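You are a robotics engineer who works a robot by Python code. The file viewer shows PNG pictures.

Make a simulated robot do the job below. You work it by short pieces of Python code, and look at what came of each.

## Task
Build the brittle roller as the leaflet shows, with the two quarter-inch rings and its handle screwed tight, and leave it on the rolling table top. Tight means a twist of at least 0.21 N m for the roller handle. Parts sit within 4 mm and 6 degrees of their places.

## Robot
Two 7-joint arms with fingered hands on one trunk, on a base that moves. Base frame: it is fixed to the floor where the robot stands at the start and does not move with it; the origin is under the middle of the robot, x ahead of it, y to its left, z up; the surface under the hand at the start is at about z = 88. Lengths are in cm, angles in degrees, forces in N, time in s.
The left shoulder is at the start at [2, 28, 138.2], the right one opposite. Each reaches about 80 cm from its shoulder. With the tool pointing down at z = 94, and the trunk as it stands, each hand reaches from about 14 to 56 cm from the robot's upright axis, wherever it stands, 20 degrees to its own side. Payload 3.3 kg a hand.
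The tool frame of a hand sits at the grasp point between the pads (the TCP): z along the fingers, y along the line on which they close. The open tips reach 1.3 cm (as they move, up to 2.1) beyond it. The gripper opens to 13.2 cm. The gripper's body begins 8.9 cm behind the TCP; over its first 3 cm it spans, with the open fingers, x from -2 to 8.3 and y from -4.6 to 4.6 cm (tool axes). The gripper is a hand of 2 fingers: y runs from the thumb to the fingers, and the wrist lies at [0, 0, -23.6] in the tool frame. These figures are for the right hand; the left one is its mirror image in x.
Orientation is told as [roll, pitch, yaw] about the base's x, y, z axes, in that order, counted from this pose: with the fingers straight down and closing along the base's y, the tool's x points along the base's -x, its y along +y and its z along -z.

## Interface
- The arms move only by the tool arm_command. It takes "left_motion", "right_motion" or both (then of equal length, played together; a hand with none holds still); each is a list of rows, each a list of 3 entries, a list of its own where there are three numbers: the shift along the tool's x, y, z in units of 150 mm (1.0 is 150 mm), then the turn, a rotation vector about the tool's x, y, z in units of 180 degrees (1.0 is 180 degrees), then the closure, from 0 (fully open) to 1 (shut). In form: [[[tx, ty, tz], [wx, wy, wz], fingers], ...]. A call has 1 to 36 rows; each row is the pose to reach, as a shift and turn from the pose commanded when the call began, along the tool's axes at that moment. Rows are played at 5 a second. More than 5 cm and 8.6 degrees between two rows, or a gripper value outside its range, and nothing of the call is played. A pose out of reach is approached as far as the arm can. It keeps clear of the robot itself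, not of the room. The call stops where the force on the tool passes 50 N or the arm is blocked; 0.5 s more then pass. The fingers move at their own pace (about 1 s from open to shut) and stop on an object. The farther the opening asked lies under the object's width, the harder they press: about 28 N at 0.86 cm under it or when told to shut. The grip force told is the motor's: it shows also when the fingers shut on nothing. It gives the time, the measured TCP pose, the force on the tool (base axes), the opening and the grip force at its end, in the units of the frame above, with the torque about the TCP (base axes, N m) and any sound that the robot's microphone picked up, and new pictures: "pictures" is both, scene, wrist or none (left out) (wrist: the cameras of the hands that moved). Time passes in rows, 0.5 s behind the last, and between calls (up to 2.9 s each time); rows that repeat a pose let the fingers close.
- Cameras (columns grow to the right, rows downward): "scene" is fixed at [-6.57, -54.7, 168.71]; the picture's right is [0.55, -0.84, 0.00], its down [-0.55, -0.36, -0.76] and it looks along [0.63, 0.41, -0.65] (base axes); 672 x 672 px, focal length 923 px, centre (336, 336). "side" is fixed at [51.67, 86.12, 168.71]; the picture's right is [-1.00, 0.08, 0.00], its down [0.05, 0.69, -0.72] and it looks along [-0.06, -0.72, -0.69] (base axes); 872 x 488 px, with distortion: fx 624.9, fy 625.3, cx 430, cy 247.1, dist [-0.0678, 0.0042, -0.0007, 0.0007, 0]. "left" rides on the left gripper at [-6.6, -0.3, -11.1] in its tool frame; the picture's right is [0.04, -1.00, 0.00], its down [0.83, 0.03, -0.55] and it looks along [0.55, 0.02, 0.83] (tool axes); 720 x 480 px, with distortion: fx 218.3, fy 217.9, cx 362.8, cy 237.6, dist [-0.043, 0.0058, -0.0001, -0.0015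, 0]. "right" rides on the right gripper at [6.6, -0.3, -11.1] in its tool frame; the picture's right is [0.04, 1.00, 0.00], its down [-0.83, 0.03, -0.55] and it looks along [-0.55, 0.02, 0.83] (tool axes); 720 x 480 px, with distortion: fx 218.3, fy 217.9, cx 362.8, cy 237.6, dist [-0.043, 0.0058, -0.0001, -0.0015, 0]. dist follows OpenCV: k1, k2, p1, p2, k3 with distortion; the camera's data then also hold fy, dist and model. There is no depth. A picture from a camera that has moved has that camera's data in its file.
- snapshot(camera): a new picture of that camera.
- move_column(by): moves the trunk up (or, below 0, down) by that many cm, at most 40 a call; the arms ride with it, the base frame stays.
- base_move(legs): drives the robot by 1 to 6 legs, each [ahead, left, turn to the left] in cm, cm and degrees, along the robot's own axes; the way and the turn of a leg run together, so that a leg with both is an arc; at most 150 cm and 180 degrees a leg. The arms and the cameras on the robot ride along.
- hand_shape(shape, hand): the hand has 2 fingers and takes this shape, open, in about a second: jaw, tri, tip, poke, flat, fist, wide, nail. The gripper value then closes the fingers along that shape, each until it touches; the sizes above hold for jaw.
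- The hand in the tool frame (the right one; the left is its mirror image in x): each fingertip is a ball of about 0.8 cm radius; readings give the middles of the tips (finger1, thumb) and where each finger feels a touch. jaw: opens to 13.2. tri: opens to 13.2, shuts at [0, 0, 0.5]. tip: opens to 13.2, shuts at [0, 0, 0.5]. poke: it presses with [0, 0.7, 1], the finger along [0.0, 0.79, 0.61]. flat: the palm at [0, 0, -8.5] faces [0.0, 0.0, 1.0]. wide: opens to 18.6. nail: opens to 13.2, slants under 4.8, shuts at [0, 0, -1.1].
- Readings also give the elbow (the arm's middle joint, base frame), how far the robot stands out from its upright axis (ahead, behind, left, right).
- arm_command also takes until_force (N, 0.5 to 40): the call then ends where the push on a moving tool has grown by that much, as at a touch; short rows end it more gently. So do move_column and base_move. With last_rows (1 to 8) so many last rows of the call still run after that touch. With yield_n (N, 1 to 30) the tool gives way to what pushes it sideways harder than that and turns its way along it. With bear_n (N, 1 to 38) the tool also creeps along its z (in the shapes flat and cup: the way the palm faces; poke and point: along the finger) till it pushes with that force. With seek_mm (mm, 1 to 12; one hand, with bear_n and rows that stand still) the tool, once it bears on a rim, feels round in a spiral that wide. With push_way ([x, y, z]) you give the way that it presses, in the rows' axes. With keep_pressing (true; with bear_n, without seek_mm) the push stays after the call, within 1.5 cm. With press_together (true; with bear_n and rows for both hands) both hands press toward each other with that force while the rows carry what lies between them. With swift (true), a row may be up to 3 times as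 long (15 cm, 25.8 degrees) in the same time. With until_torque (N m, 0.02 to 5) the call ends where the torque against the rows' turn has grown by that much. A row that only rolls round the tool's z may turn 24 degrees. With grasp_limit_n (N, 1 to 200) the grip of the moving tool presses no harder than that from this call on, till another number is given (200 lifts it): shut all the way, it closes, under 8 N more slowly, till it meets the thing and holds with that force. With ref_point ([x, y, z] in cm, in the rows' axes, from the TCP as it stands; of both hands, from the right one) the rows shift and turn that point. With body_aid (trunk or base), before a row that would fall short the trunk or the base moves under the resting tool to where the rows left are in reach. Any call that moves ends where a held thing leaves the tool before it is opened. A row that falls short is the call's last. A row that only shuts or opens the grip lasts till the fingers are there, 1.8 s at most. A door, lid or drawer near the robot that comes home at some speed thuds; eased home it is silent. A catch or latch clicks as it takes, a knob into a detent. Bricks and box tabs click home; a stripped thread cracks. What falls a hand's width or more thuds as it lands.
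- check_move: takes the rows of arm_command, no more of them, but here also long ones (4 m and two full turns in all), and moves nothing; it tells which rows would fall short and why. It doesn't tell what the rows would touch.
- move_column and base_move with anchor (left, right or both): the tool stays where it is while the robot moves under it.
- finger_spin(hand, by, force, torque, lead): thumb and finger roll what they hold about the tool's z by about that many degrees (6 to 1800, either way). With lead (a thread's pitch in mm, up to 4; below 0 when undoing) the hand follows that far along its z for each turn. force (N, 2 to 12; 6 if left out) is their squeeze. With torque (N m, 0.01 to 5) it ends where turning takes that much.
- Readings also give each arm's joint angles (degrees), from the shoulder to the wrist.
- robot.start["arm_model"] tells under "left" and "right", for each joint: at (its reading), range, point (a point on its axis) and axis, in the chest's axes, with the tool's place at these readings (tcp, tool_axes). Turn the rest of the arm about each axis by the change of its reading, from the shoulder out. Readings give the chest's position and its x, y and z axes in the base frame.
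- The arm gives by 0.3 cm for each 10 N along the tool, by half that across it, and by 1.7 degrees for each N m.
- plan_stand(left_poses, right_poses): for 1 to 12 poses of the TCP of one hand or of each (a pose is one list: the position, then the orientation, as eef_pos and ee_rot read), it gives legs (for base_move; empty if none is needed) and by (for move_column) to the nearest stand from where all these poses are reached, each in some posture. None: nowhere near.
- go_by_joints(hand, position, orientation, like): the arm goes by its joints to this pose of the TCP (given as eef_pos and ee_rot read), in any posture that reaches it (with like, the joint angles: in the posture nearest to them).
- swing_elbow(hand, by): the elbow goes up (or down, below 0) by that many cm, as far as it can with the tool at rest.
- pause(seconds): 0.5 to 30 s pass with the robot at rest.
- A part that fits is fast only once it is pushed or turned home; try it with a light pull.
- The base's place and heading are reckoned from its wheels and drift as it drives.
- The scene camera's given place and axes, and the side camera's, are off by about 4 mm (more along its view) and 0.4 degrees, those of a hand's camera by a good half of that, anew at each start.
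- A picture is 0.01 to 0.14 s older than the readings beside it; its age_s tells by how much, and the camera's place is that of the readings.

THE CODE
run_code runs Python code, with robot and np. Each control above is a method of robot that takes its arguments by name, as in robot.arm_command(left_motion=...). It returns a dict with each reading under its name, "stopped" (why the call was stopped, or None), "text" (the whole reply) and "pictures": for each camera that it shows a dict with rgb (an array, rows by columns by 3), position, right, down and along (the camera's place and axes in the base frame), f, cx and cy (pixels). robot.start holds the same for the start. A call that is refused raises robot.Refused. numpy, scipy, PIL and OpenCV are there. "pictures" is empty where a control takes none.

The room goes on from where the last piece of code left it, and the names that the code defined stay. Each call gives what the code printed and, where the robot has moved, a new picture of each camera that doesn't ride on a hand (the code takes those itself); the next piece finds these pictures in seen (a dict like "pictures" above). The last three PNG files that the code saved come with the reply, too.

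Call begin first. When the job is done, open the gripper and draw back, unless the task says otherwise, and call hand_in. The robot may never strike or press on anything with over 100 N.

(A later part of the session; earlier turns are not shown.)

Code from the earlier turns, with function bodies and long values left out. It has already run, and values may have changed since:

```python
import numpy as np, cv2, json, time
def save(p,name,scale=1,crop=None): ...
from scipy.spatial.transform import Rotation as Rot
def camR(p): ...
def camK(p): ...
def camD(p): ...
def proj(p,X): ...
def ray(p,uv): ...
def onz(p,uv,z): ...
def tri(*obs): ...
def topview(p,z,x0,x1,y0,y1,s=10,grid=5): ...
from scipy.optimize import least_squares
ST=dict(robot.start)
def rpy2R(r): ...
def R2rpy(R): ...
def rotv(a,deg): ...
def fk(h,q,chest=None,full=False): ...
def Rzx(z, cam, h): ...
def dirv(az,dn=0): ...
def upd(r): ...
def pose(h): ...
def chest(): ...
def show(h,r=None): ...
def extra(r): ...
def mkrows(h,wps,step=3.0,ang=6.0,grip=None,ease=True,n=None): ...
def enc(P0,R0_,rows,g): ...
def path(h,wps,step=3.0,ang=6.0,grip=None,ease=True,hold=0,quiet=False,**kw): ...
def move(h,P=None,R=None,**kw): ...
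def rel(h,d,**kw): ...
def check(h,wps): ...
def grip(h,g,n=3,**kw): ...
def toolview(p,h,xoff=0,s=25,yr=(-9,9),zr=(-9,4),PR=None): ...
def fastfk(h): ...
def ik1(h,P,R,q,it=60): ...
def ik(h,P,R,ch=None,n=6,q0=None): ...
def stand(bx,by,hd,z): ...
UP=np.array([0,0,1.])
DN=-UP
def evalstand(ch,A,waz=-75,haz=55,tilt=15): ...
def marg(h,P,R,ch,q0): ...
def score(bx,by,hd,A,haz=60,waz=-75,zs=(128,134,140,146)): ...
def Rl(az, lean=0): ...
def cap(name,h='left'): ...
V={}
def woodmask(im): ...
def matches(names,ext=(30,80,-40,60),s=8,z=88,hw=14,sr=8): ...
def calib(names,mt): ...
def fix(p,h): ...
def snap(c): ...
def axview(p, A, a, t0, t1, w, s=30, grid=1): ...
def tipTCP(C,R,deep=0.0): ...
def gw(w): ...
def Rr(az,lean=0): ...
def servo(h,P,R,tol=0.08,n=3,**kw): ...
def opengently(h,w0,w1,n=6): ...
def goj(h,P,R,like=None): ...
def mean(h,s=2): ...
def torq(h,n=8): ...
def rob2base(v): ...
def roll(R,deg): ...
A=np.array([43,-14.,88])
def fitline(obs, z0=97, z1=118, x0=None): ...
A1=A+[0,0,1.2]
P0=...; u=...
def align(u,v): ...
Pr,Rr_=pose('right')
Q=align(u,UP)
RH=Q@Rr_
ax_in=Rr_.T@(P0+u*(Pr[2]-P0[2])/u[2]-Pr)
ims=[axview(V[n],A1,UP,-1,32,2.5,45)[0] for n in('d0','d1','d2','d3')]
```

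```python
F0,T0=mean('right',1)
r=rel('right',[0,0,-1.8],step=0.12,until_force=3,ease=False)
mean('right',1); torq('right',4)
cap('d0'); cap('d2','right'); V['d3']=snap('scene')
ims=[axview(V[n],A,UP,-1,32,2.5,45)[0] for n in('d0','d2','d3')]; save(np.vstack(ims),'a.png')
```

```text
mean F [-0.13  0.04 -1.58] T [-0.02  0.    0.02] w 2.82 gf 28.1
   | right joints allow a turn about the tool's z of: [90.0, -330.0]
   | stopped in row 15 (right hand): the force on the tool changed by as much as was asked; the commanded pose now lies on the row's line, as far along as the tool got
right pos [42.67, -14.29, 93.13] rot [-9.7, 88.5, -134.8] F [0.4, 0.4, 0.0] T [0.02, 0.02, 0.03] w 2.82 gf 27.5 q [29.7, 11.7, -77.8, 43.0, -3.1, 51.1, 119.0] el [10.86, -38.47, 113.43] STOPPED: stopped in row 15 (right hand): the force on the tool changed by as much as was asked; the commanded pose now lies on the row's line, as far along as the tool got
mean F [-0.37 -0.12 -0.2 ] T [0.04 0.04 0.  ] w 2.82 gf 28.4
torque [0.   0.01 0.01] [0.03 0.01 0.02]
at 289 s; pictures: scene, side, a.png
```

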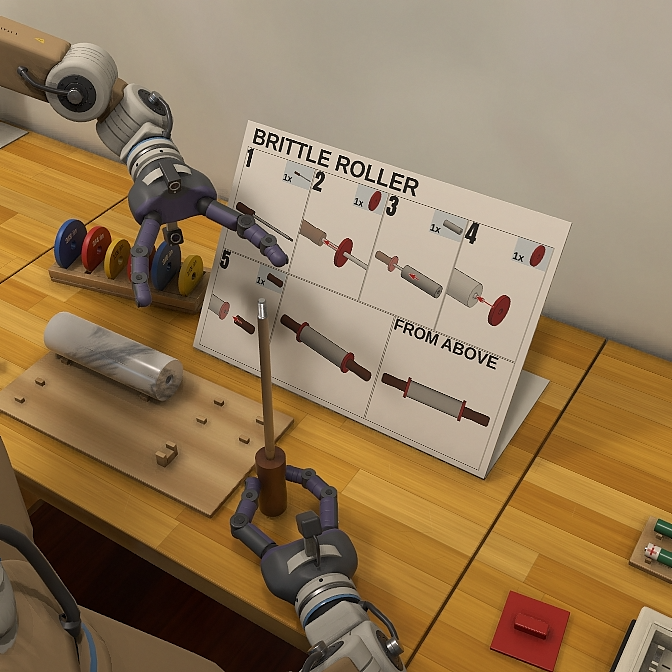

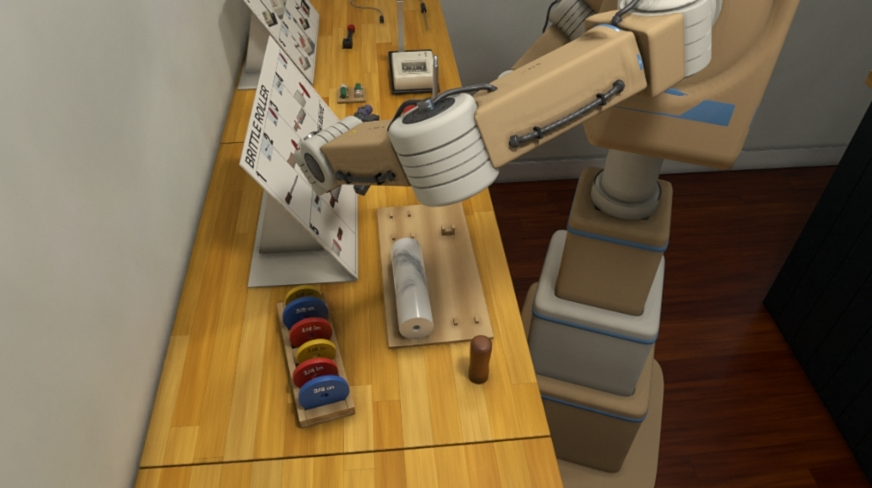

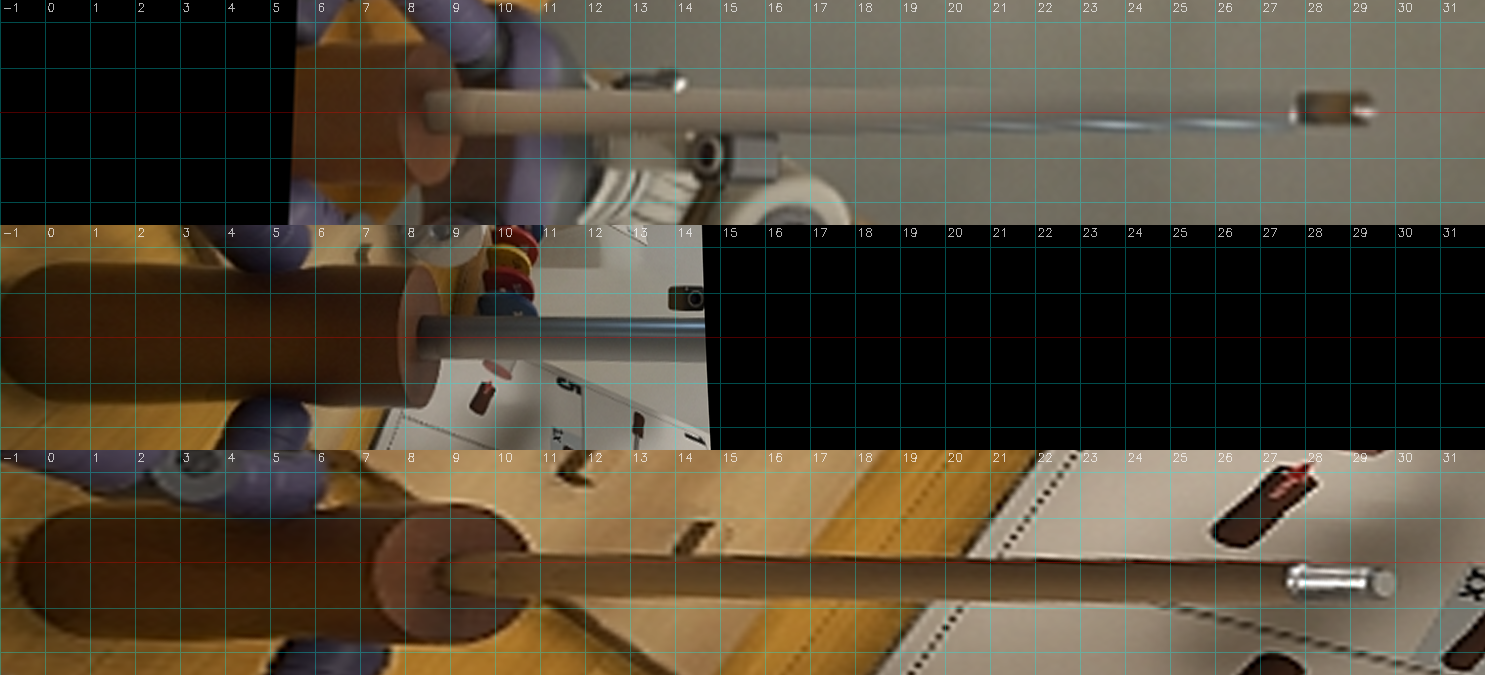

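```python
grip('right',1.0,3,grasp_limit_n=2.5)
V['e0']=snap('scene')
Pr,Rr_=pose('right'); C=Pr+Rr_[:,2]*0.45
Rn=Rr_@rotv([0,1,0],-6); move('right',C-Rn[:,2]*0.45,Rn,ang=0.6,ease=False)
V['e1']=snap('scene'); mean('right',1)
cap('d0'); cap('d2','right')
ims=[axview(V[n],A,UP,-1,32,2.5,45)[0] for n in('d0','d2','e0','e1')]; save(np.vstack(ims),'a.png')
```

```text
| right joints allow a turn about the tool's z of: [90.0, -330.0]
right pos [42.67, -14.33, 93.12] rot [-7.2, 88.4, -132.3] F [-0.4, -1.0, 0.2] T [-0.02, -0.04, 0.01] w 2.77 gf 2.8 q [29.7, 11.7, -77.8, 43.1, -3.1, 51.1, 118.9] el [10.78, -38.57, 113.73] 
   tips [[-0.07, 2.1, 0.48], [0.06, -2.19, 0.47]]
   | right joints allow a turn about the tool's z of: [110.0, -360.0]
right pos [42.52, -14.38, 93.13] rot [-0.8, 82.7, -125.8] F [-0.4, 0.5, -0.5] T [0.02, 0.01, -0.03] w 2.8 gf 2.3 q [30.6, 17.2, -78.4, 55.5, -5.5, 38.8, 119.5] el [10.01, -40.87, 114.16] 
mean F [ 0.45  0.25 -0.48] T [-0.02 -0.01  0.  ] w 2.8 gf 2.7
at 293 s; pictures: scene, side, a.png
```

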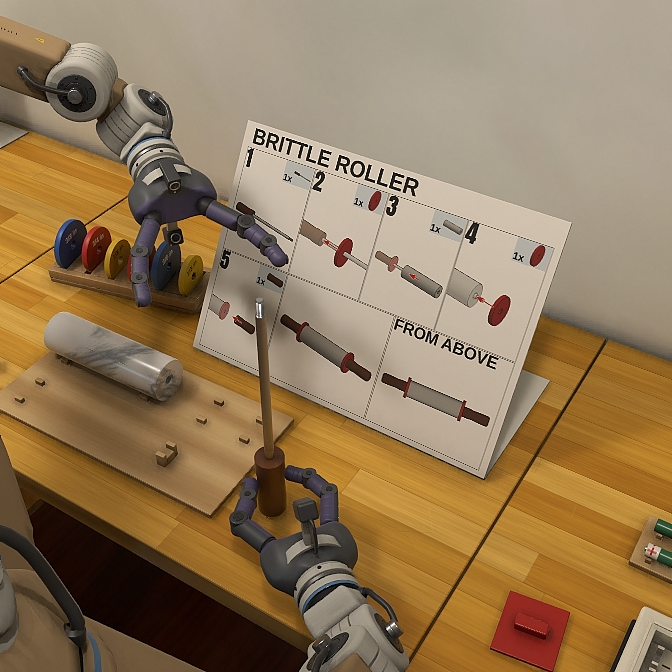

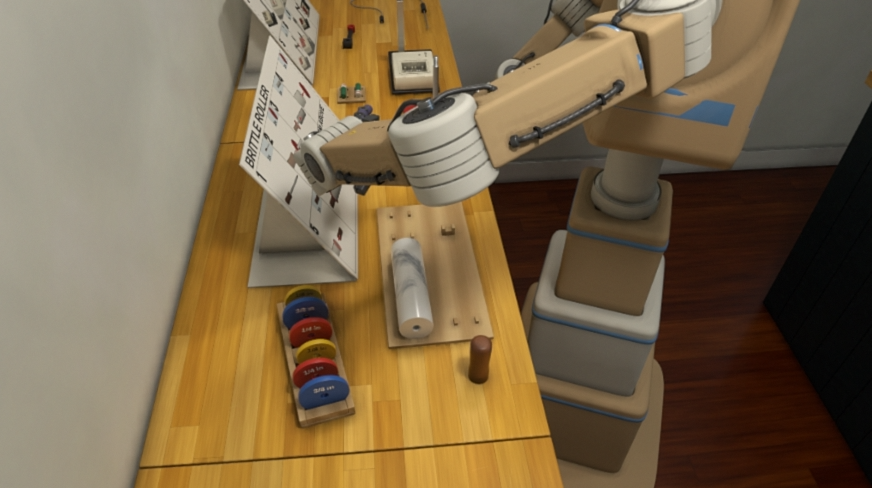

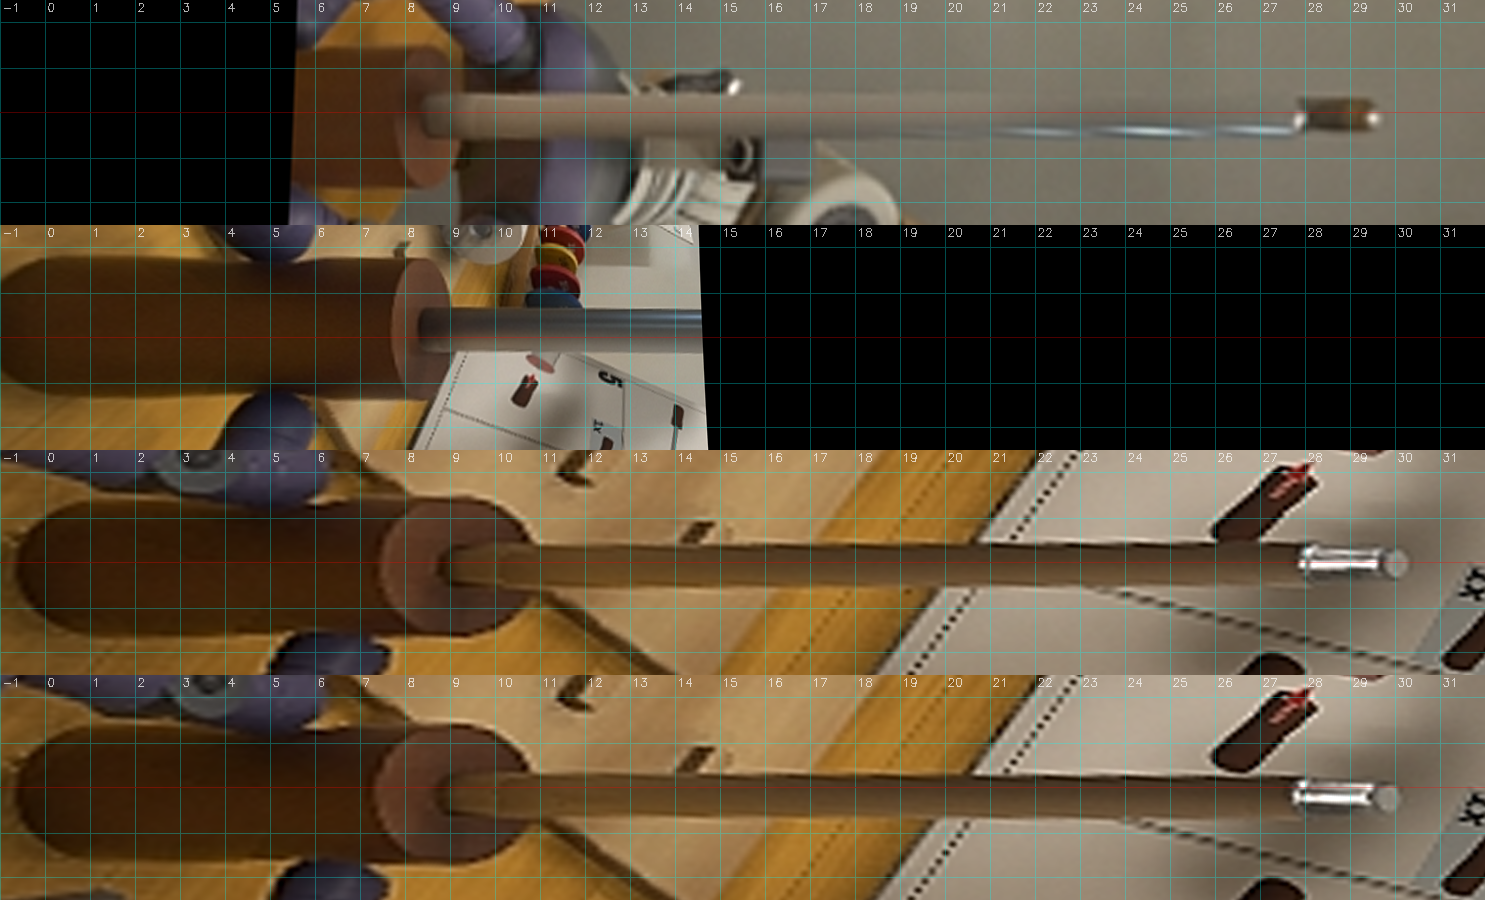

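```python
grip('right',1.0,4,grasp_limit_n=200)
rel('right',[0,0,-0.12],step=0.06,ease=False); mean('right',1)
cap('d0'); cap('d2','right'); V['e0']=snap('scene')
move('left',[42,-4,119],Rzx(dirv(-85,15),DN,'left')); cap('d1')
V['e1']=snap('scene'); mean('right',1); show('right')
ims=[axview(V[n],A,UP,-1,32,2.5,45)[0] for n in('d0','d1','d2','e0','e1')]; save(np.vstack(ims),'a.png')
```

```text
| right joints allow a turn about the tool's z of: [110.0, -360.0]
right pos [42.52, -14.39, 93.13] rot [-0.7, 82.8, -126.0] F [-0.2, 1.2, -1.3] T [0.02, 0.0, -0.02] w 2.74 gf 27.6 q [30.6, 17.2, -78.4, 55.5, -5.6, 38.9, 119.5] el [10.01, -40.87, 114.16] 
   tips [[-0.07, 2.1, 0.48], [0.05, -1.95, 0.36]]
   | right joints allow a turn about the tool's z of: [110.0, -360.0]
right pos [42.56, -14.36, 93.12] rot [-1.0, 82.8, -125.9] F [-1.0, 0.7, 2.3] T [0.02, 0.02, -0.01] w 2.74 gf 27.7 q [30.7, 17.0, -78.5, 55.0, -5.6, 39.2, 119.5] el [10.13, -41.07, 113.9] 
mean F [-0.88  0.71  2.03] T [ 0.03 -0.01 -0.03] w 2.74 gf 28.2
   | left joints allow a turn about the tool's z of: [140.0, -200.0]
left pos [42.04, -4.16, 118.89] rot [-0.7, 74.6, 94.4] F [-0.1, -0.8, -0.3] T [0.01, 0.0, 0.0] w 13.0 gf 0.0 q [60.5, 76.0, -95.3, 140.7, 3.2, -5.8, -30.4] el [38.14, 44.24, 133.43] 
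mean F [-0.03 -0.09  1.45] T [ 0.02 -0.03 -0.01] w 2.74 gf 28.1
right pos [42.57, -14.4, 93.1] rot [-0.2, 82.8, -125.5] F [-0.4, 0.2, 2.3] T [0.02, -0.03, -0.01] w 2.74 gf 28.1 q [30.8, 16.9, -78.5, 54.8, -5.6, 39.3, 119.5] el [9.93, -41.01, 113.93]
at 299 s; pictures: scene, side, a.png
```

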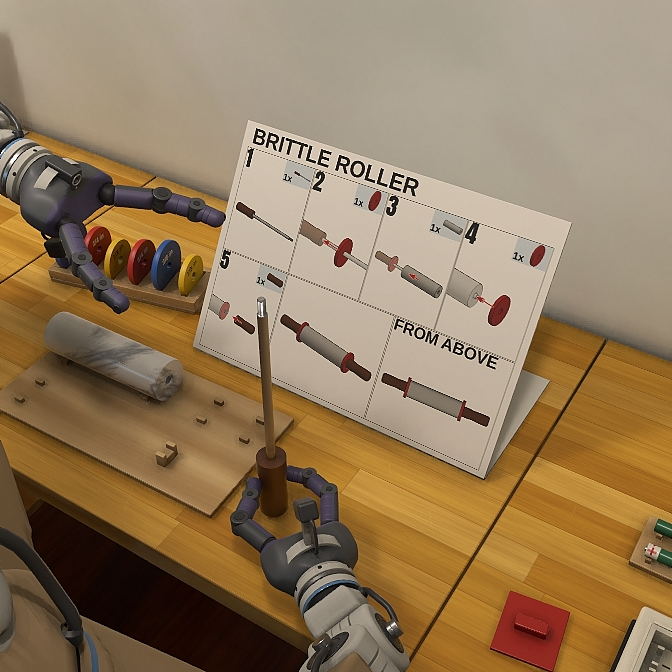

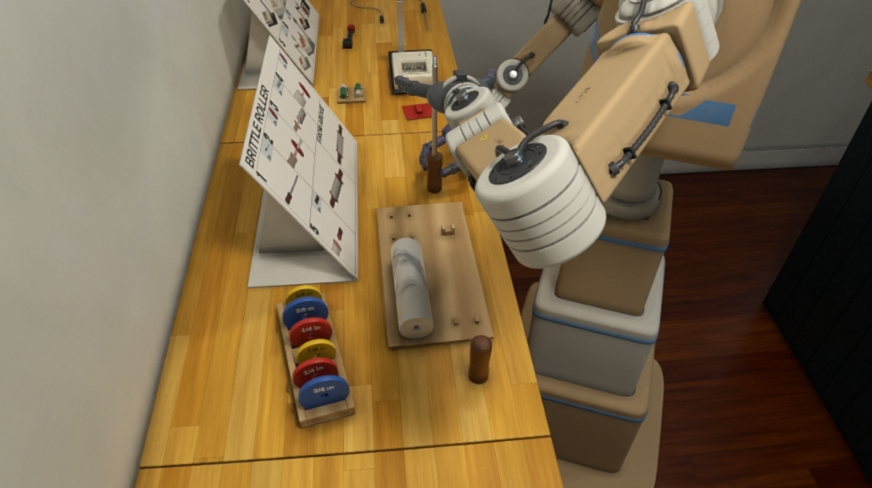

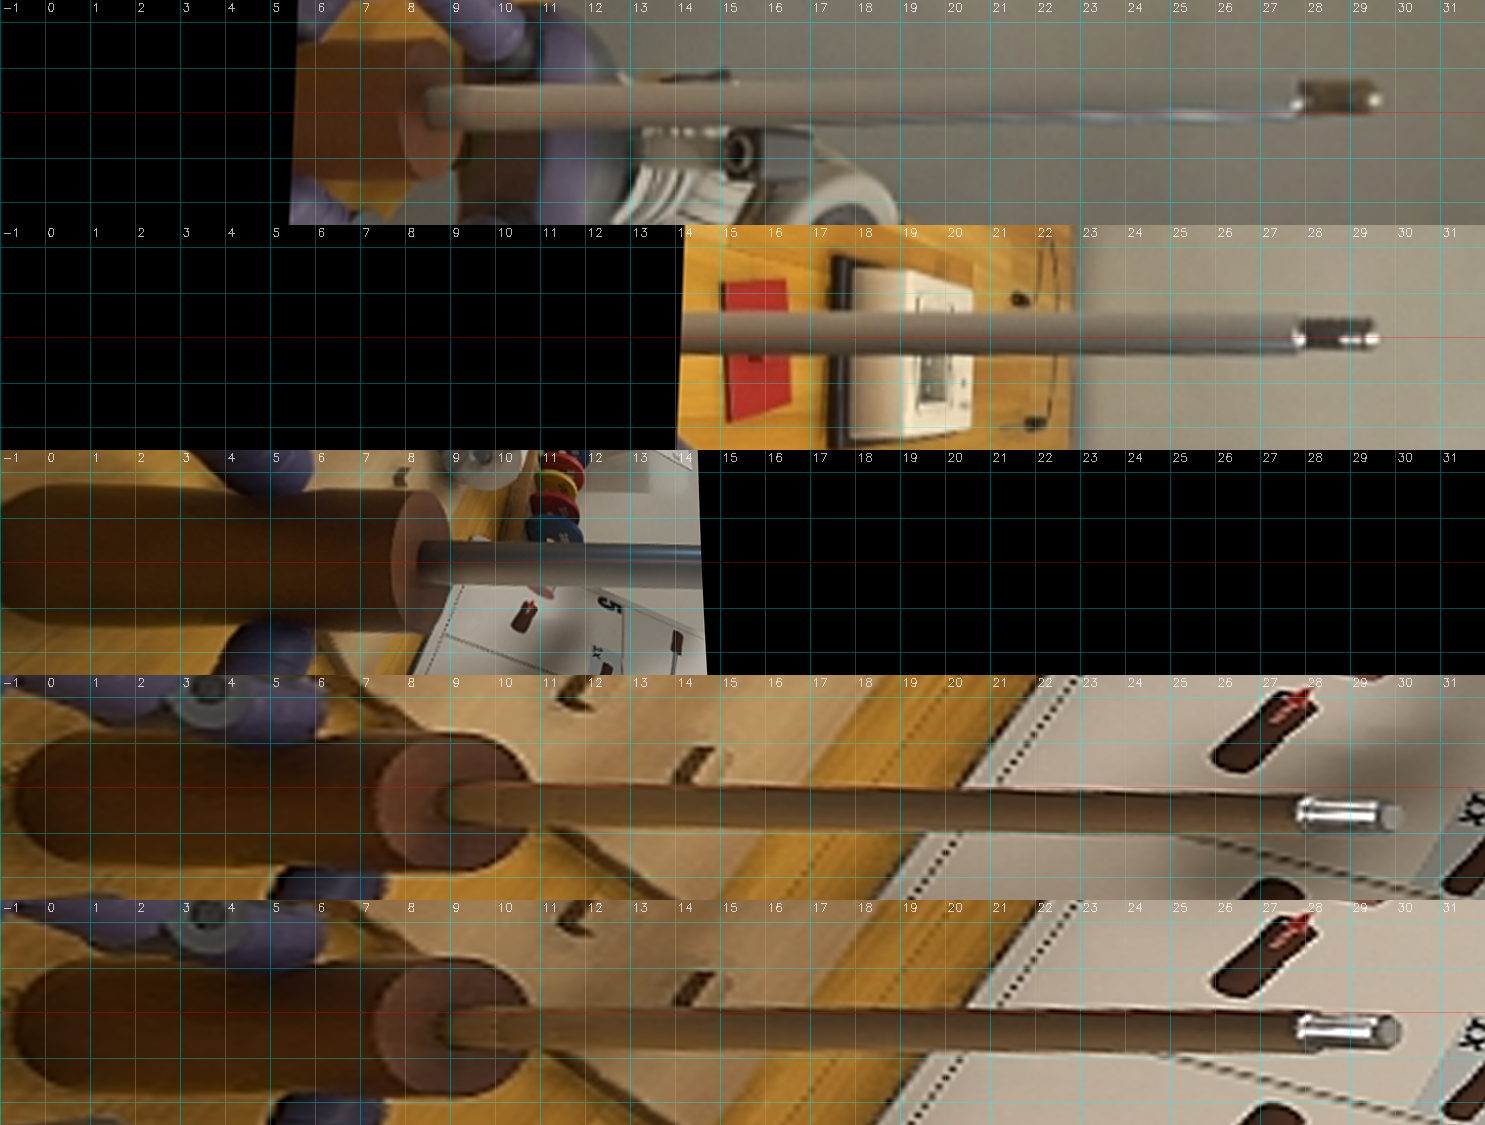

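```python
wps=[([48,10,116],Rzx(dirv(-85,50),DN,'left')),([58,24,106],Rl(104,0)),([64,27,102],Rl(104,5))]
r=check('left',wps)
for w in wps: move('left',*w,grip=gw(9.6),quiet=True)
show('left'); cap('k0')
move('left',[64,20,102],Rl(104,8),quiet=True); cap('k1')
move('left',[59,24,101],Rl(140,0),quiet=True); cap('k2')
move('left',[61,33,102],Rl(104,0),quiet=True); cap('k3')
from scipy.spatial import ConvexHull
def redmask(im):
    f=im.astype(float); return ((f[...,0]>2.1*f[...,1])&(f[...,0]>1.8*f[...,2])&(f[...,0]>35))
def frame(n):
    n=np.array(n,float)/np.linalg.norm(n); e=np.cross(n,[0,0,1.] if abs(n[2])<0.9 else [1.,0,0]); e/=np.linalg.norm(e); return n,e,np.cross(n,e)
def circ(C,n,r,N=90):
    n,e,f=frame(n); a=np.linspace(0,2*np.pi,N,endpoint=False); return np.array(C)+r*(np.cos(a)[:,None]*e+np.sin(a)[:,None]*f)
def overlay(p,curves,center,half=70,s=5,col=(0,255,0)):
    c=np.round(proj(p,center)).astype(int); x0,y0=c-half; im=np.pad(p['rgb'],((400,400),(400,400),(0,0)))[y0+400:y0+400+2*half,x0+400:x0+400+2*half]
    im=cv2.resize(im,None,fx=s,fy=s,interpolation=cv2.INTER_CUBIC)
    for cu in curves:
        uv=(proj(p,np.array(cu))-[x0,y0]+0.5)*s-0.5
        for q in uv.reshape(-1,2): cv2.circle(im,(int(round(q[0])),int(round(q[1]))),1,col,-1)
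    return im
def ringc(C,n,r=3.35,t=0.8,rh=0.58): n=np.array(n); return [circ(C+n*t/2,n,r),circ(C-n*t/2,n,r),circ(C+n*t/2,n,rh,20)]
CB=np.array([65.4,25.0,91.8]); nB=dirv(103.5)
save(np.vstack([np.hstack([overlay(V['k%d'%(2*j+i)],ringc(CB,nB),CB,55,6) for i in range(2)]) for j in range(2)]),'a.png')
```

```text
7 every row is in reach
left fingertips at the last pose, as now bent (base frame): [[56.8, 25.3, 101.4], [71.0, 28.9, 101.4]]
left pos [63.93, 27.11, 101.77] rot [0.3, -4.9, 104.0] F [0.0, -0.2, 0.3] T [0.01, 0.01, 0.04] w 9.13 gf 0.2 q [96.1, 48.7, -120.5, 67.4, -71.5, 10.8, -34.2] el [46.86, 32.77, 139.25]
at 310 s; pictures: scene, side, a.png
```

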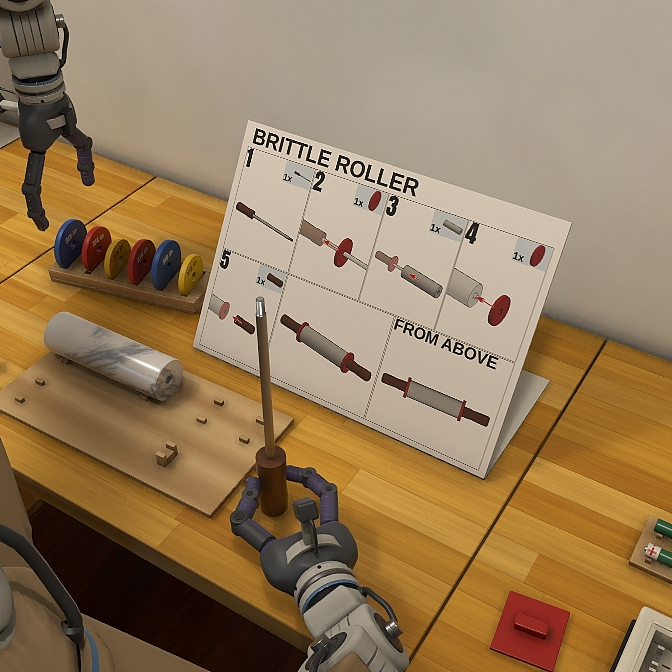

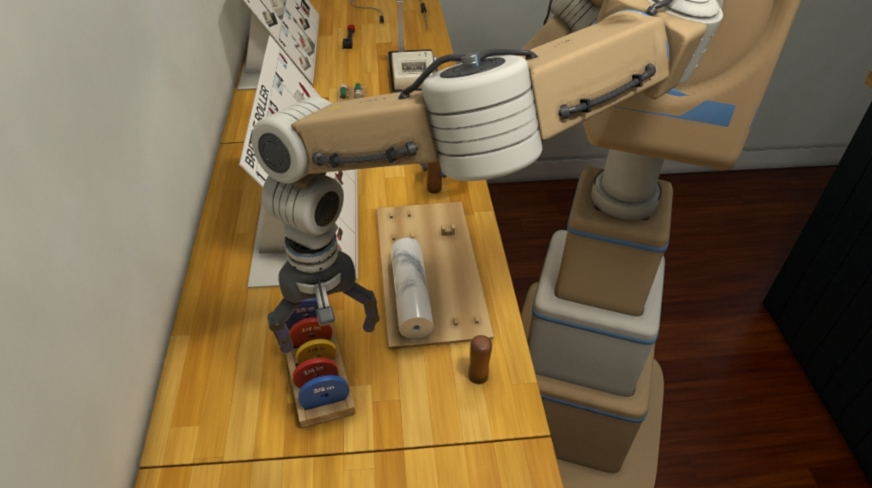

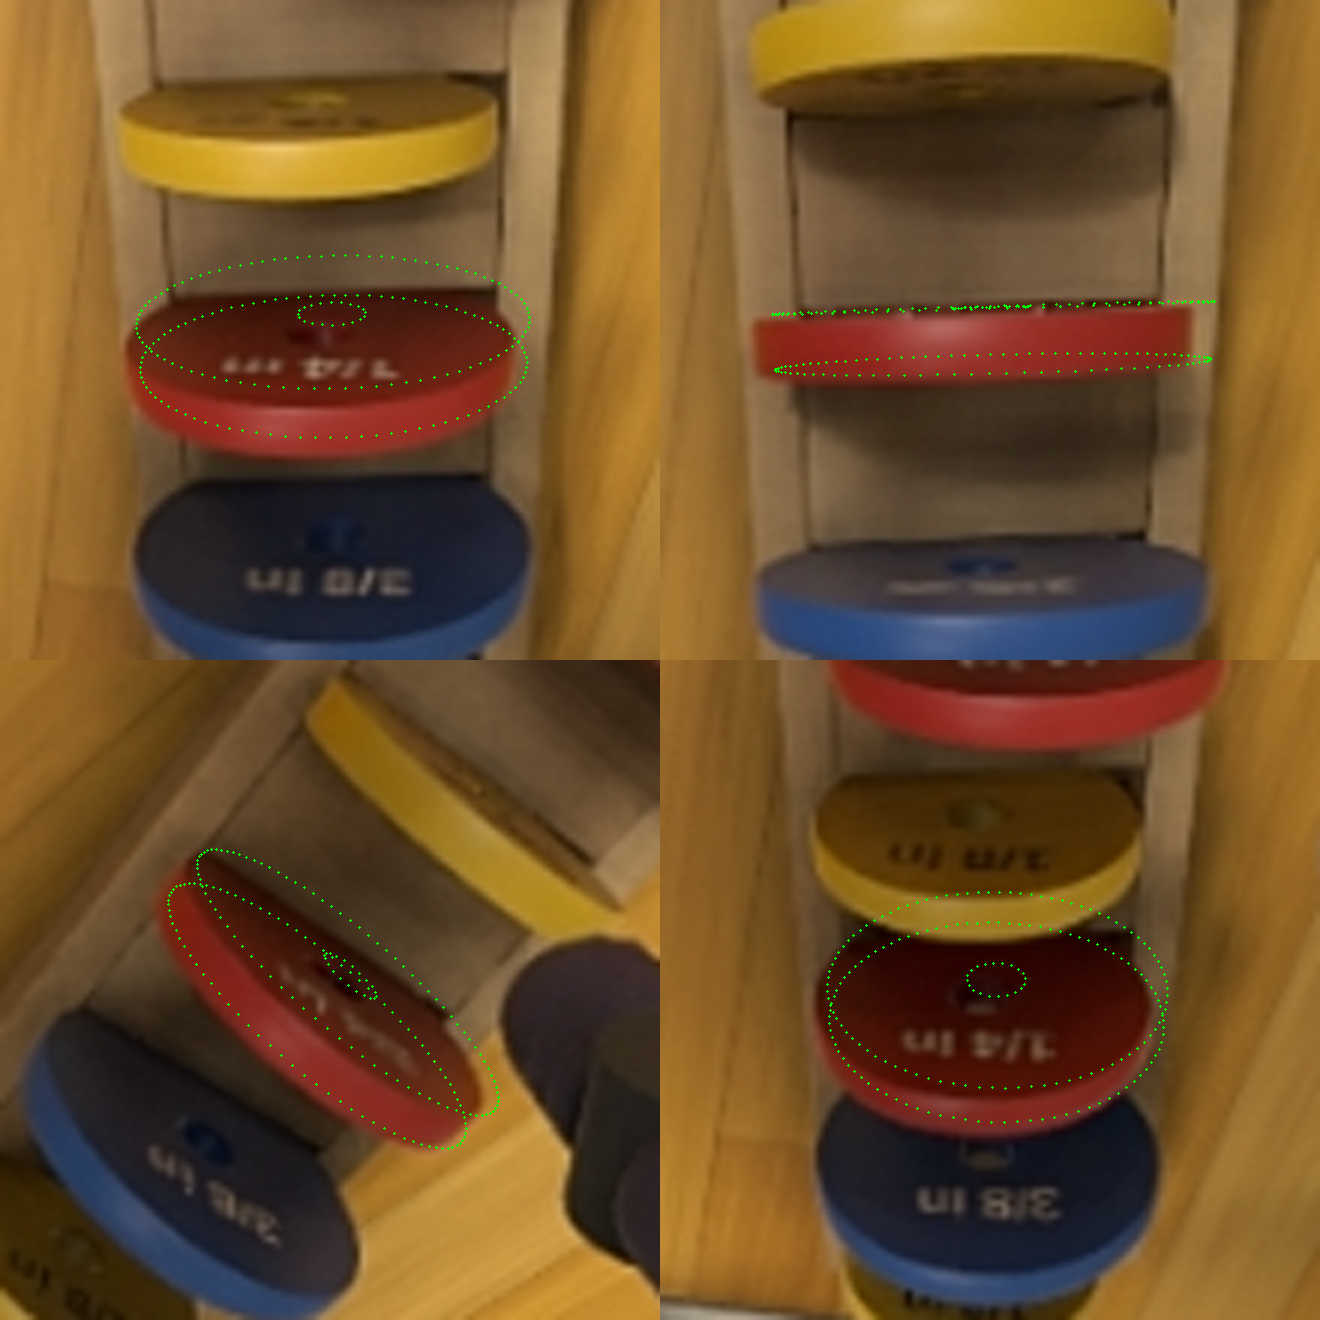

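```python
def redpts(p,C,rad=4.2):
    up=4; c=proj(p,C); pr=int(rad*p['f']/max(5,(np.array(C)-p['position'])@p['along'])*1.5)+6
    x0,y0=np.maximum(0,np.round(c-pr).astype(int)); im=p['rgb'][y0:int(c[1])+pr,x0:int(c[0])+pr]
    im=cv2.resize(im,None,fx=up,fy=up,interpolation=cv2.INTER_LINEAR); m=redmask(im).astype(np.uint8)
    m=cv2.morphologyEx(m,cv2.MORPH_OPEN,np.ones((5,5))); cs,_=cv2.findContours(m,cv2.RETR_EXTERNAL,cv2.CHAIN_APPROX_NONE)
    cc=(c-[x0,y0])*up; cs=[k for k in cs if len(k)>60]
    k=max(cs,key=lambda k:cv2.pointPolygonTest(k,(float(cc[0]),float(cc[1])),True)); k=k.reshape(-1,2)[::6].astype(float)
    return (k+0.5)/up-0.5+[x0,y0]
def hulldist(p,pts,X):
    uv=proj(p,X); E=ConvexHull(uv).equations; return (pts@E[:,:2].T+E[:,2]).max(1)
def fitring(views,C0,n0,r=None,t=None,pr=0.0):
    pts=[redpts(p,C0) for p in views]; n0,e,f=frame(n0)
    def un(x): n=n0+e*x[3]/50+f*x[4]/50; return np.array(C0)+x[:3],n/np.linalg.norm(n),r or 3.35+x[5],t or 0.8+x[6]
    def res(x):
        C,n,rr,tt=un(x); X=np.vstack([circ(C+n*tt/2,n,rr,120),circ(C-n*tt/2,n,rr,120)])
        return np.r_[np.concatenate([hulldist(p,q,X) for p,q in zip(views,pts)]),x[3:5]*pr,x[5:]*0.01]
    x=np.zeros(7)
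    for fs in(2,0.7,0.3): x=least_squares(res,x,loss='cauchy',f_scale=fs,diff_step=None,x_scale=[1,1,1,3,3,1,1]).x
    C,n,rr,tt=un(x); d=res(x); print('C',C,'n',np.round(n,3),'az',np.degrees(np.arctan2(n[1],n[0])).round(1),'r %.2f t %.2f'%(rr,tt),'inl',(abs(d)<0.5).mean().round(2)); return C,n,rr,tt
ks=[V['k%d'%i] for i in range(4)]
CB,nB,rr,tt=fitring(ks,[65.15,24.8,92],nB)
CA,nA,r2,t2=fitring([ks[0],ks[1],ks[3]],[64.0,32.3,92],nB)
save(np.vstack([np.hstack([overlay(V['k%d'%(2*j+i)],ringc(CB,nB,rr,tt)+ringc(CA,nA,r2,t2),(CB+CA)/2,80,4) for i in range(2)]) for j in range(2)]),'a.png')
```

```text
C [65.15 24.76 92.39] n [-0.24  0.97 -0.04] az 103.7 r 3.14 t 0.89 inl 0.46
C [63.92 32.34 92.61] n [-0.23  0.97 -0.01] az 103.2 r 3.15 t 0.55 inl 0.4
at 310 s; pictures: a.png
```

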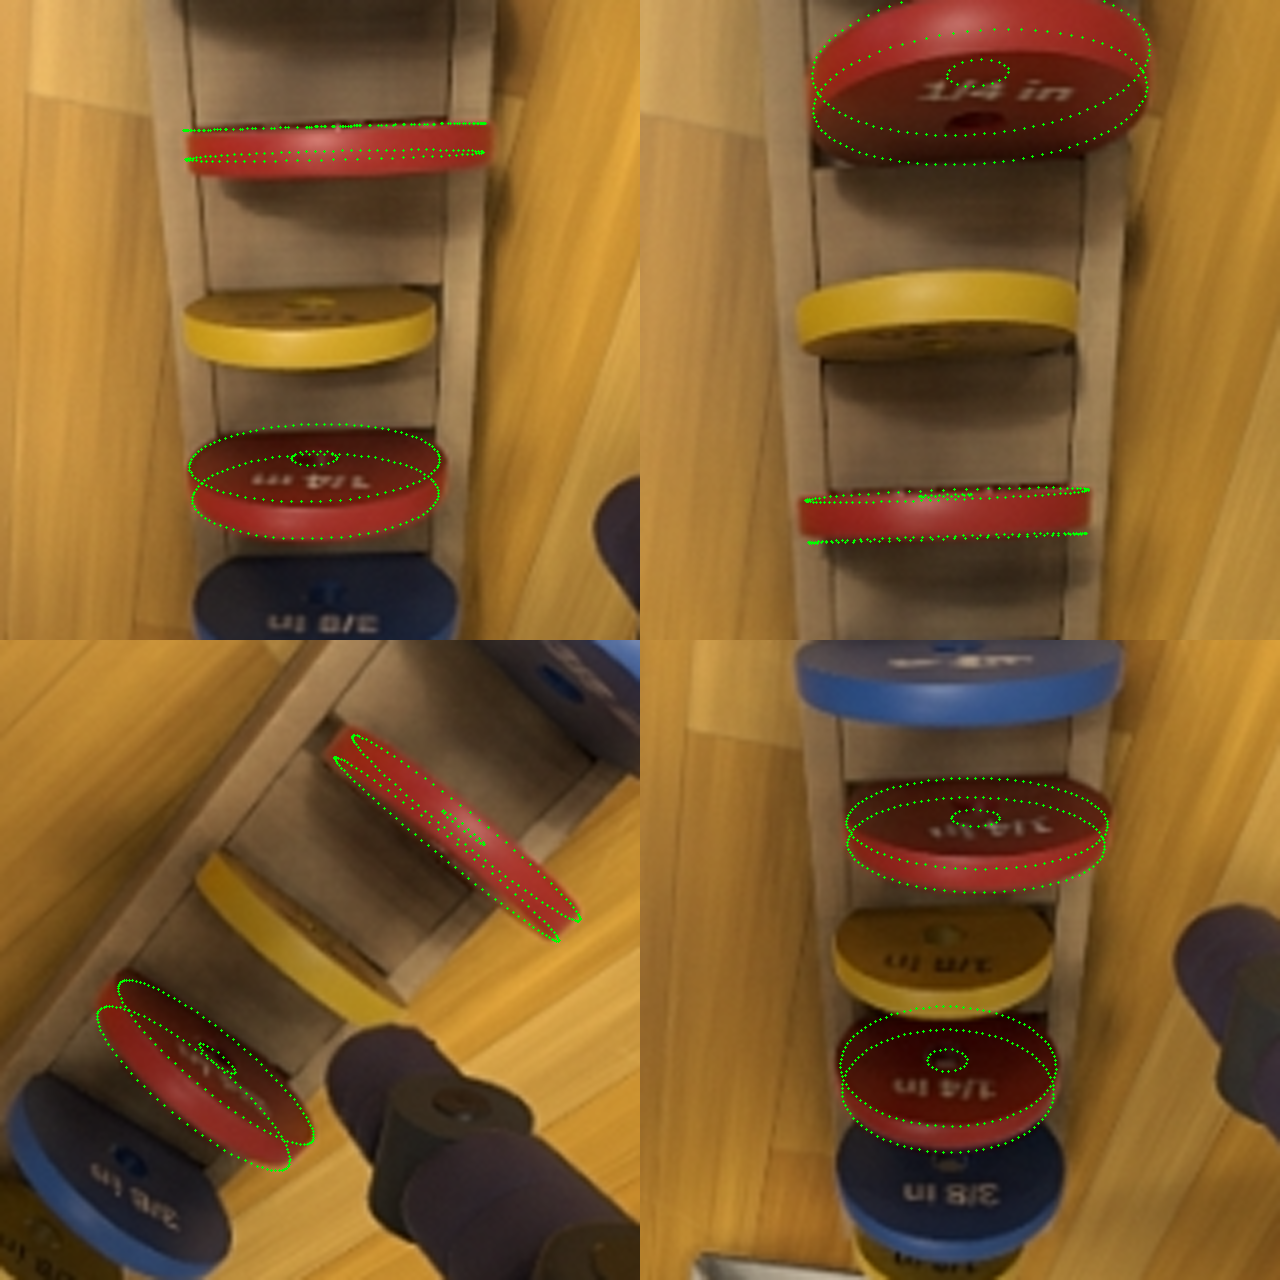

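```python
def fitring(views,C0,n0,r=None,t=None,pr=0.0,keep=None):
    pts=[redpts(p,C0) for p in views]; n0,e,f=frame(n0)
    def un(x): n=n0+e*x[3]/50+f*x[4]/50; return np.array(C0)+x[:3],n/np.linalg.norm(n),r or 3.35+x[5],t or 0.8+x[6]
    def model(x): C,n,rr,tt=un(x); return np.vstack([circ(C+n*tt/2,n,rr,120),circ(C-n*tt/2,n,rr,120)])
    x=np.zeros(7)
    for fs in(2,0.7,0.4,0.4):
        X=model(x); use=[]
        for p,q in zip(views,pts):
            if keep is None: use.append(q); continue
            uv=proj(p,X); hv=ConvexHull(uv).vertices; j=hv[np.argmin(np.linalg.norm(q[:,None]-uv[hv][None],axis=2),axis=1)]; use.append(q[keep(X[j])])
        def res(x):
            X=model(x); return np.r_[np.concatenate([hulldist(p,q,X) for p,q in zip(views,use)]),x[3:5]*pr,x[5:]*0.01]
        x=least_squares(res,x,loss='cauchy',f_scale=fs,x_scale=[1,1,1,3,3,1,1]).x
    C,n,rr,tt=un(x); d=res(x); print('C',C,'n',np.round(n,3),'az',np.degrees(np.arctan2(n[1],n[0])).round(1),'r %.2f t %.2f'%(rr,tt),'inl',(abs(d)<0.5).mean().round(2)); return C,n,rr,tt
kp=lambda X:X[:,2]>91.2
CB,nB,rr,tt=fitring(ks,[65.15,24.8,92],dirv(103.5),keep=kp)
CA,nA,r2,t2=fitring(ks,[63.9,32.25,92],dirv(103.5),keep=kp)
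save(np.vstack([np.hstack([overlay(V['k%d'%(2*j+i)],ringc(CB,nB,rr,tt)+ringc(CA,nA,r2,t2),(CB+CA)/2,80,4) for i in range(2)]) for j in range(2)]),'a.png')
```

```text
C [65.12 24.82 92.28] n [-0.25  0.97  0.04] az 104.6 r 3.24 t 0.52 inl 0.63
C [63.95 32.36 92.27] n [-0.24  0.97 -0.  ] az 104.1 r 3.18 t 0.81 inl 0.5
at 310 s; pictures: a.png
```

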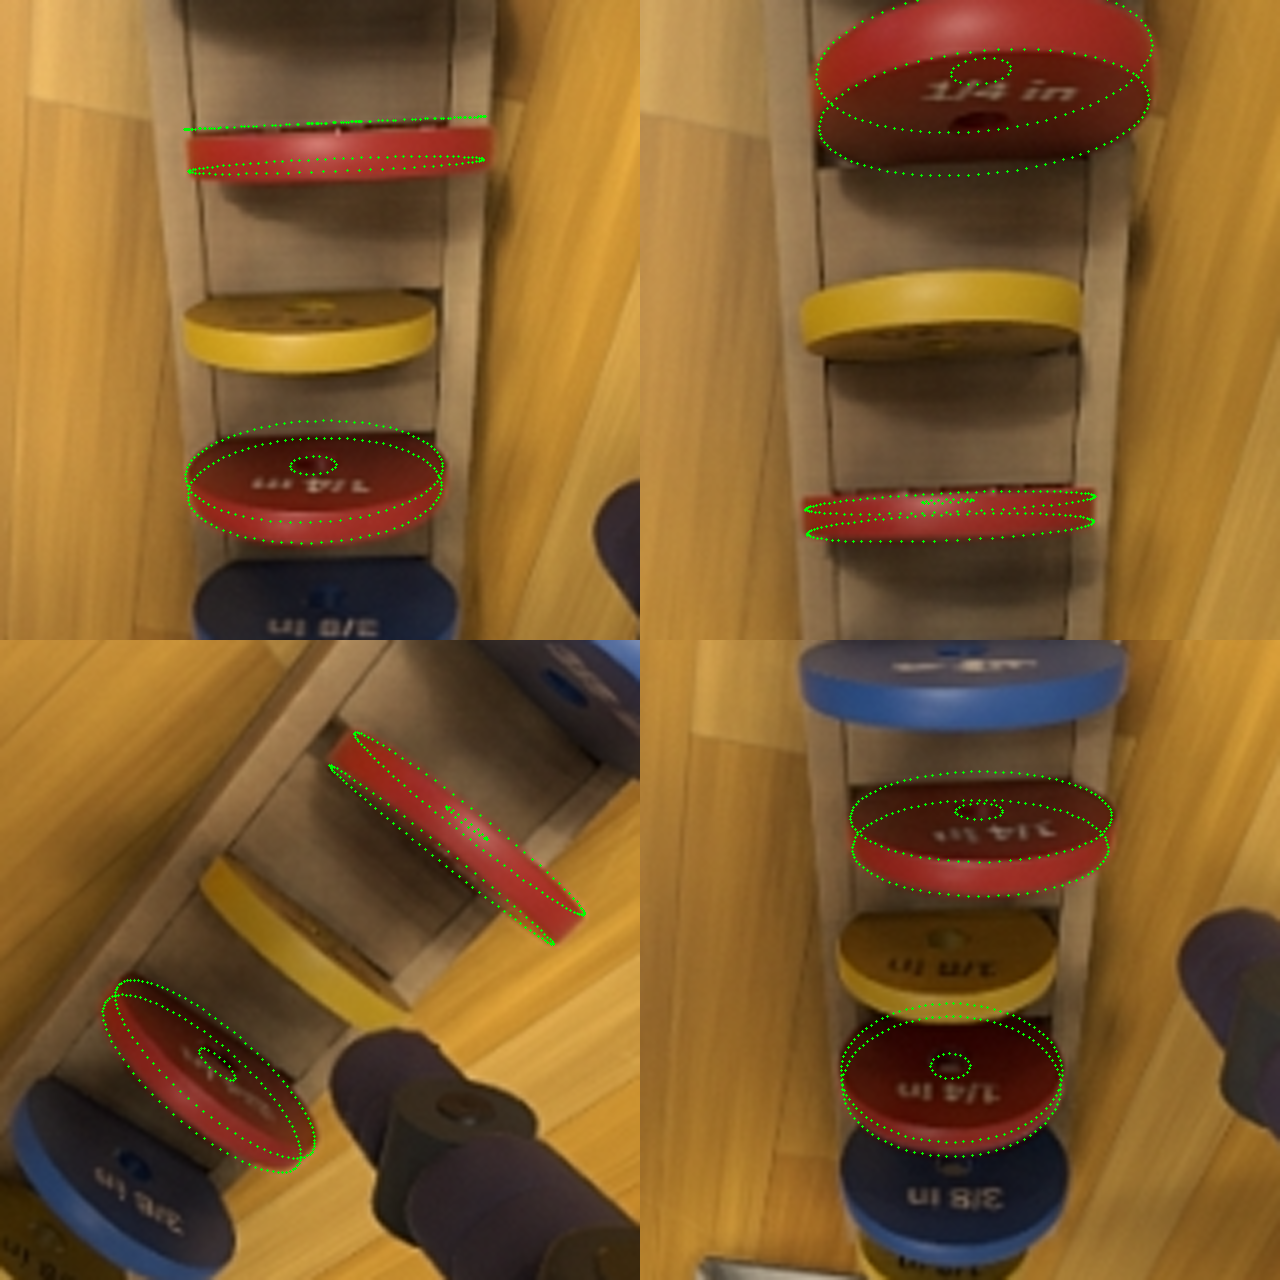

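```python
def ovpts(p,pts,center,half=55,s=6):
    c=np.round(proj(p,center)).astype(int); x0,y0=c-half; im=np.pad(p['rgb'],((400,400),(400,400),(0,0)))[y0+400:y0+400+2*half,x0+400:x0+400+2*half]
    im=cv2.resize(im,None,fx=s,fy=s,interpolation=cv2.INTER_CUBIC)
    for q in (pts-[x0,y0]+0.5)*s-0.5: cv2.circle(im,(int(round(q[0])),int(round(q[1]))),1,(0,255,0),-1)
    return im
save(np.vstack([np.hstack([ovpts(ks[2*j+i],redpts(ks[2*j+i],CB),CB) for i in range(2)]) for j in range(2)]),'a.png')
for p in ks: print(p['R'].T@(p['position']-p['P']), np.degrees(Rot.from_matrix(camR(p)@p['R']@(camR(ks[0])@ks[0]['R']).T).as_rotvec()))
```

```text
[ -6.51  -0.48 -10.99] [0. 0. 0.]
[ -6.62  -0.36 -10.92] [-0.09  0.1   0.08]
[ -6.7   -0.4  -11.06] [-0.16  0.07  0.02]
[ -6.58  -0.42 -11.06] [-0.08  0.    0.09]
at 310 s; pictures: a.png
```

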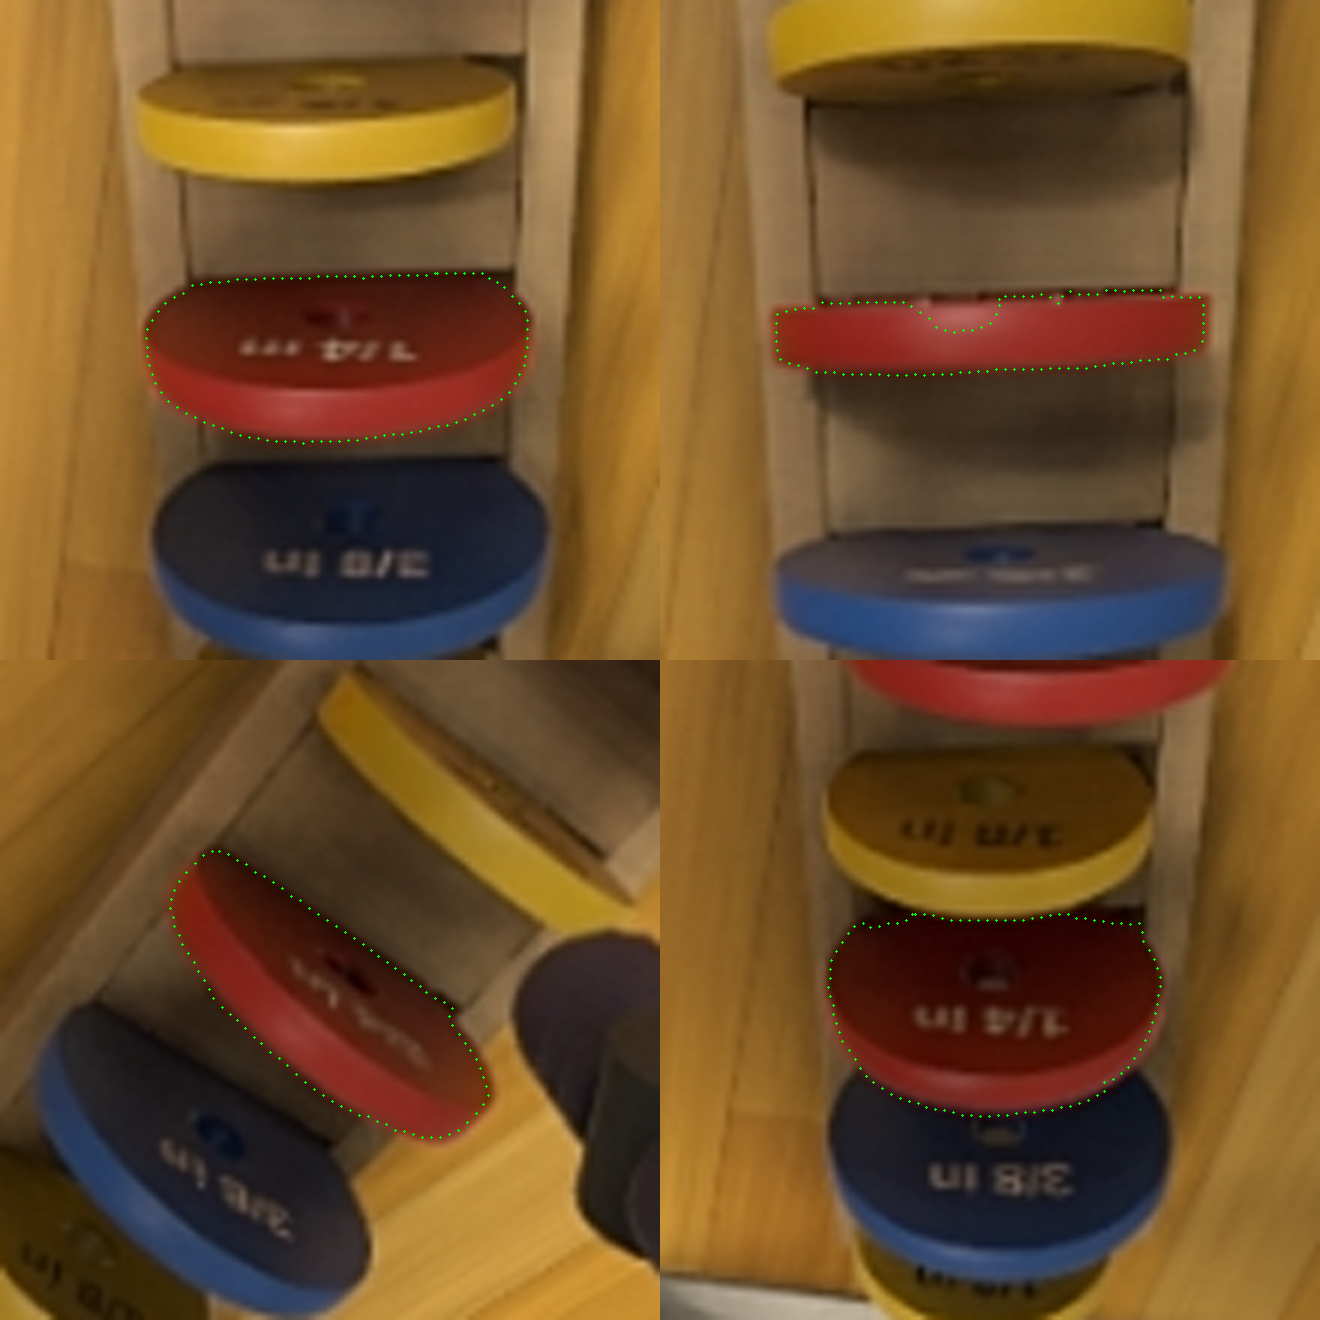

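```python
CB,nB,rr,tt=fitring(ks,[65.13,24.8,92.1],dirv(103.8),r=3.28,t=0.78,pr=20,keep=kp)
CA,nA,r2,t2=fitring(ks,[63.95,32.3,92.1],dirv(103.8),r=3.28,t=0.78,pr=20,keep=kp)
Rk=Rl(103.8,12); Pk=tipTCP(CB,Rk,0.1)
r=check('left',[(Pk+[0,0,9],Rk),(Pk,Rk)])
if 'every row' in r['text']:
    move('left',Pk+[0,0,9],Rk,grip=gw(9.0),quiet=True)
    move('left',Pk+[0,0,2],Rk,step=1.5,quiet=True)
    move('left',Pk,Rk,step=0.6,until_force=4)
    p=cap('k4'); save(overlay(p,ringc(CB,nB,rr,tt),CB,110,4),'a.png')
```

```text
C [65.13 24.82 92.23] n [-0.24  0.97 -0.  ] az 103.8 r 3.28 t 0.78 inl 0.54
C [63.9  32.35 92.19] n [-0.24  0.97 -0.  ] az 103.8 r 3.28 t 0.78 inl 0.41
4 every row is in reach
left fingertips at the last pose, as now bent (base frame): [[59.7, 23.4, 92.1], [70.6, 26.1, 92.1]]
   | left joints allow a turn about the tool's z of: [150.0, -250.0]
left pos [65.02, 24.77, 92.57] rot [-0.3, -12.1, 103.7] F [0.1, 0.1, 0.3] T [-0.03, 0.01, -0.02] w 9.18 gf 0.0 q [79.6, 28.7, -126.1, 40.1, -64.3, 16.1, -35.4] el [48.29, 23.15, 132.13]
at 316 s; pictures: scene, side, a.png
```

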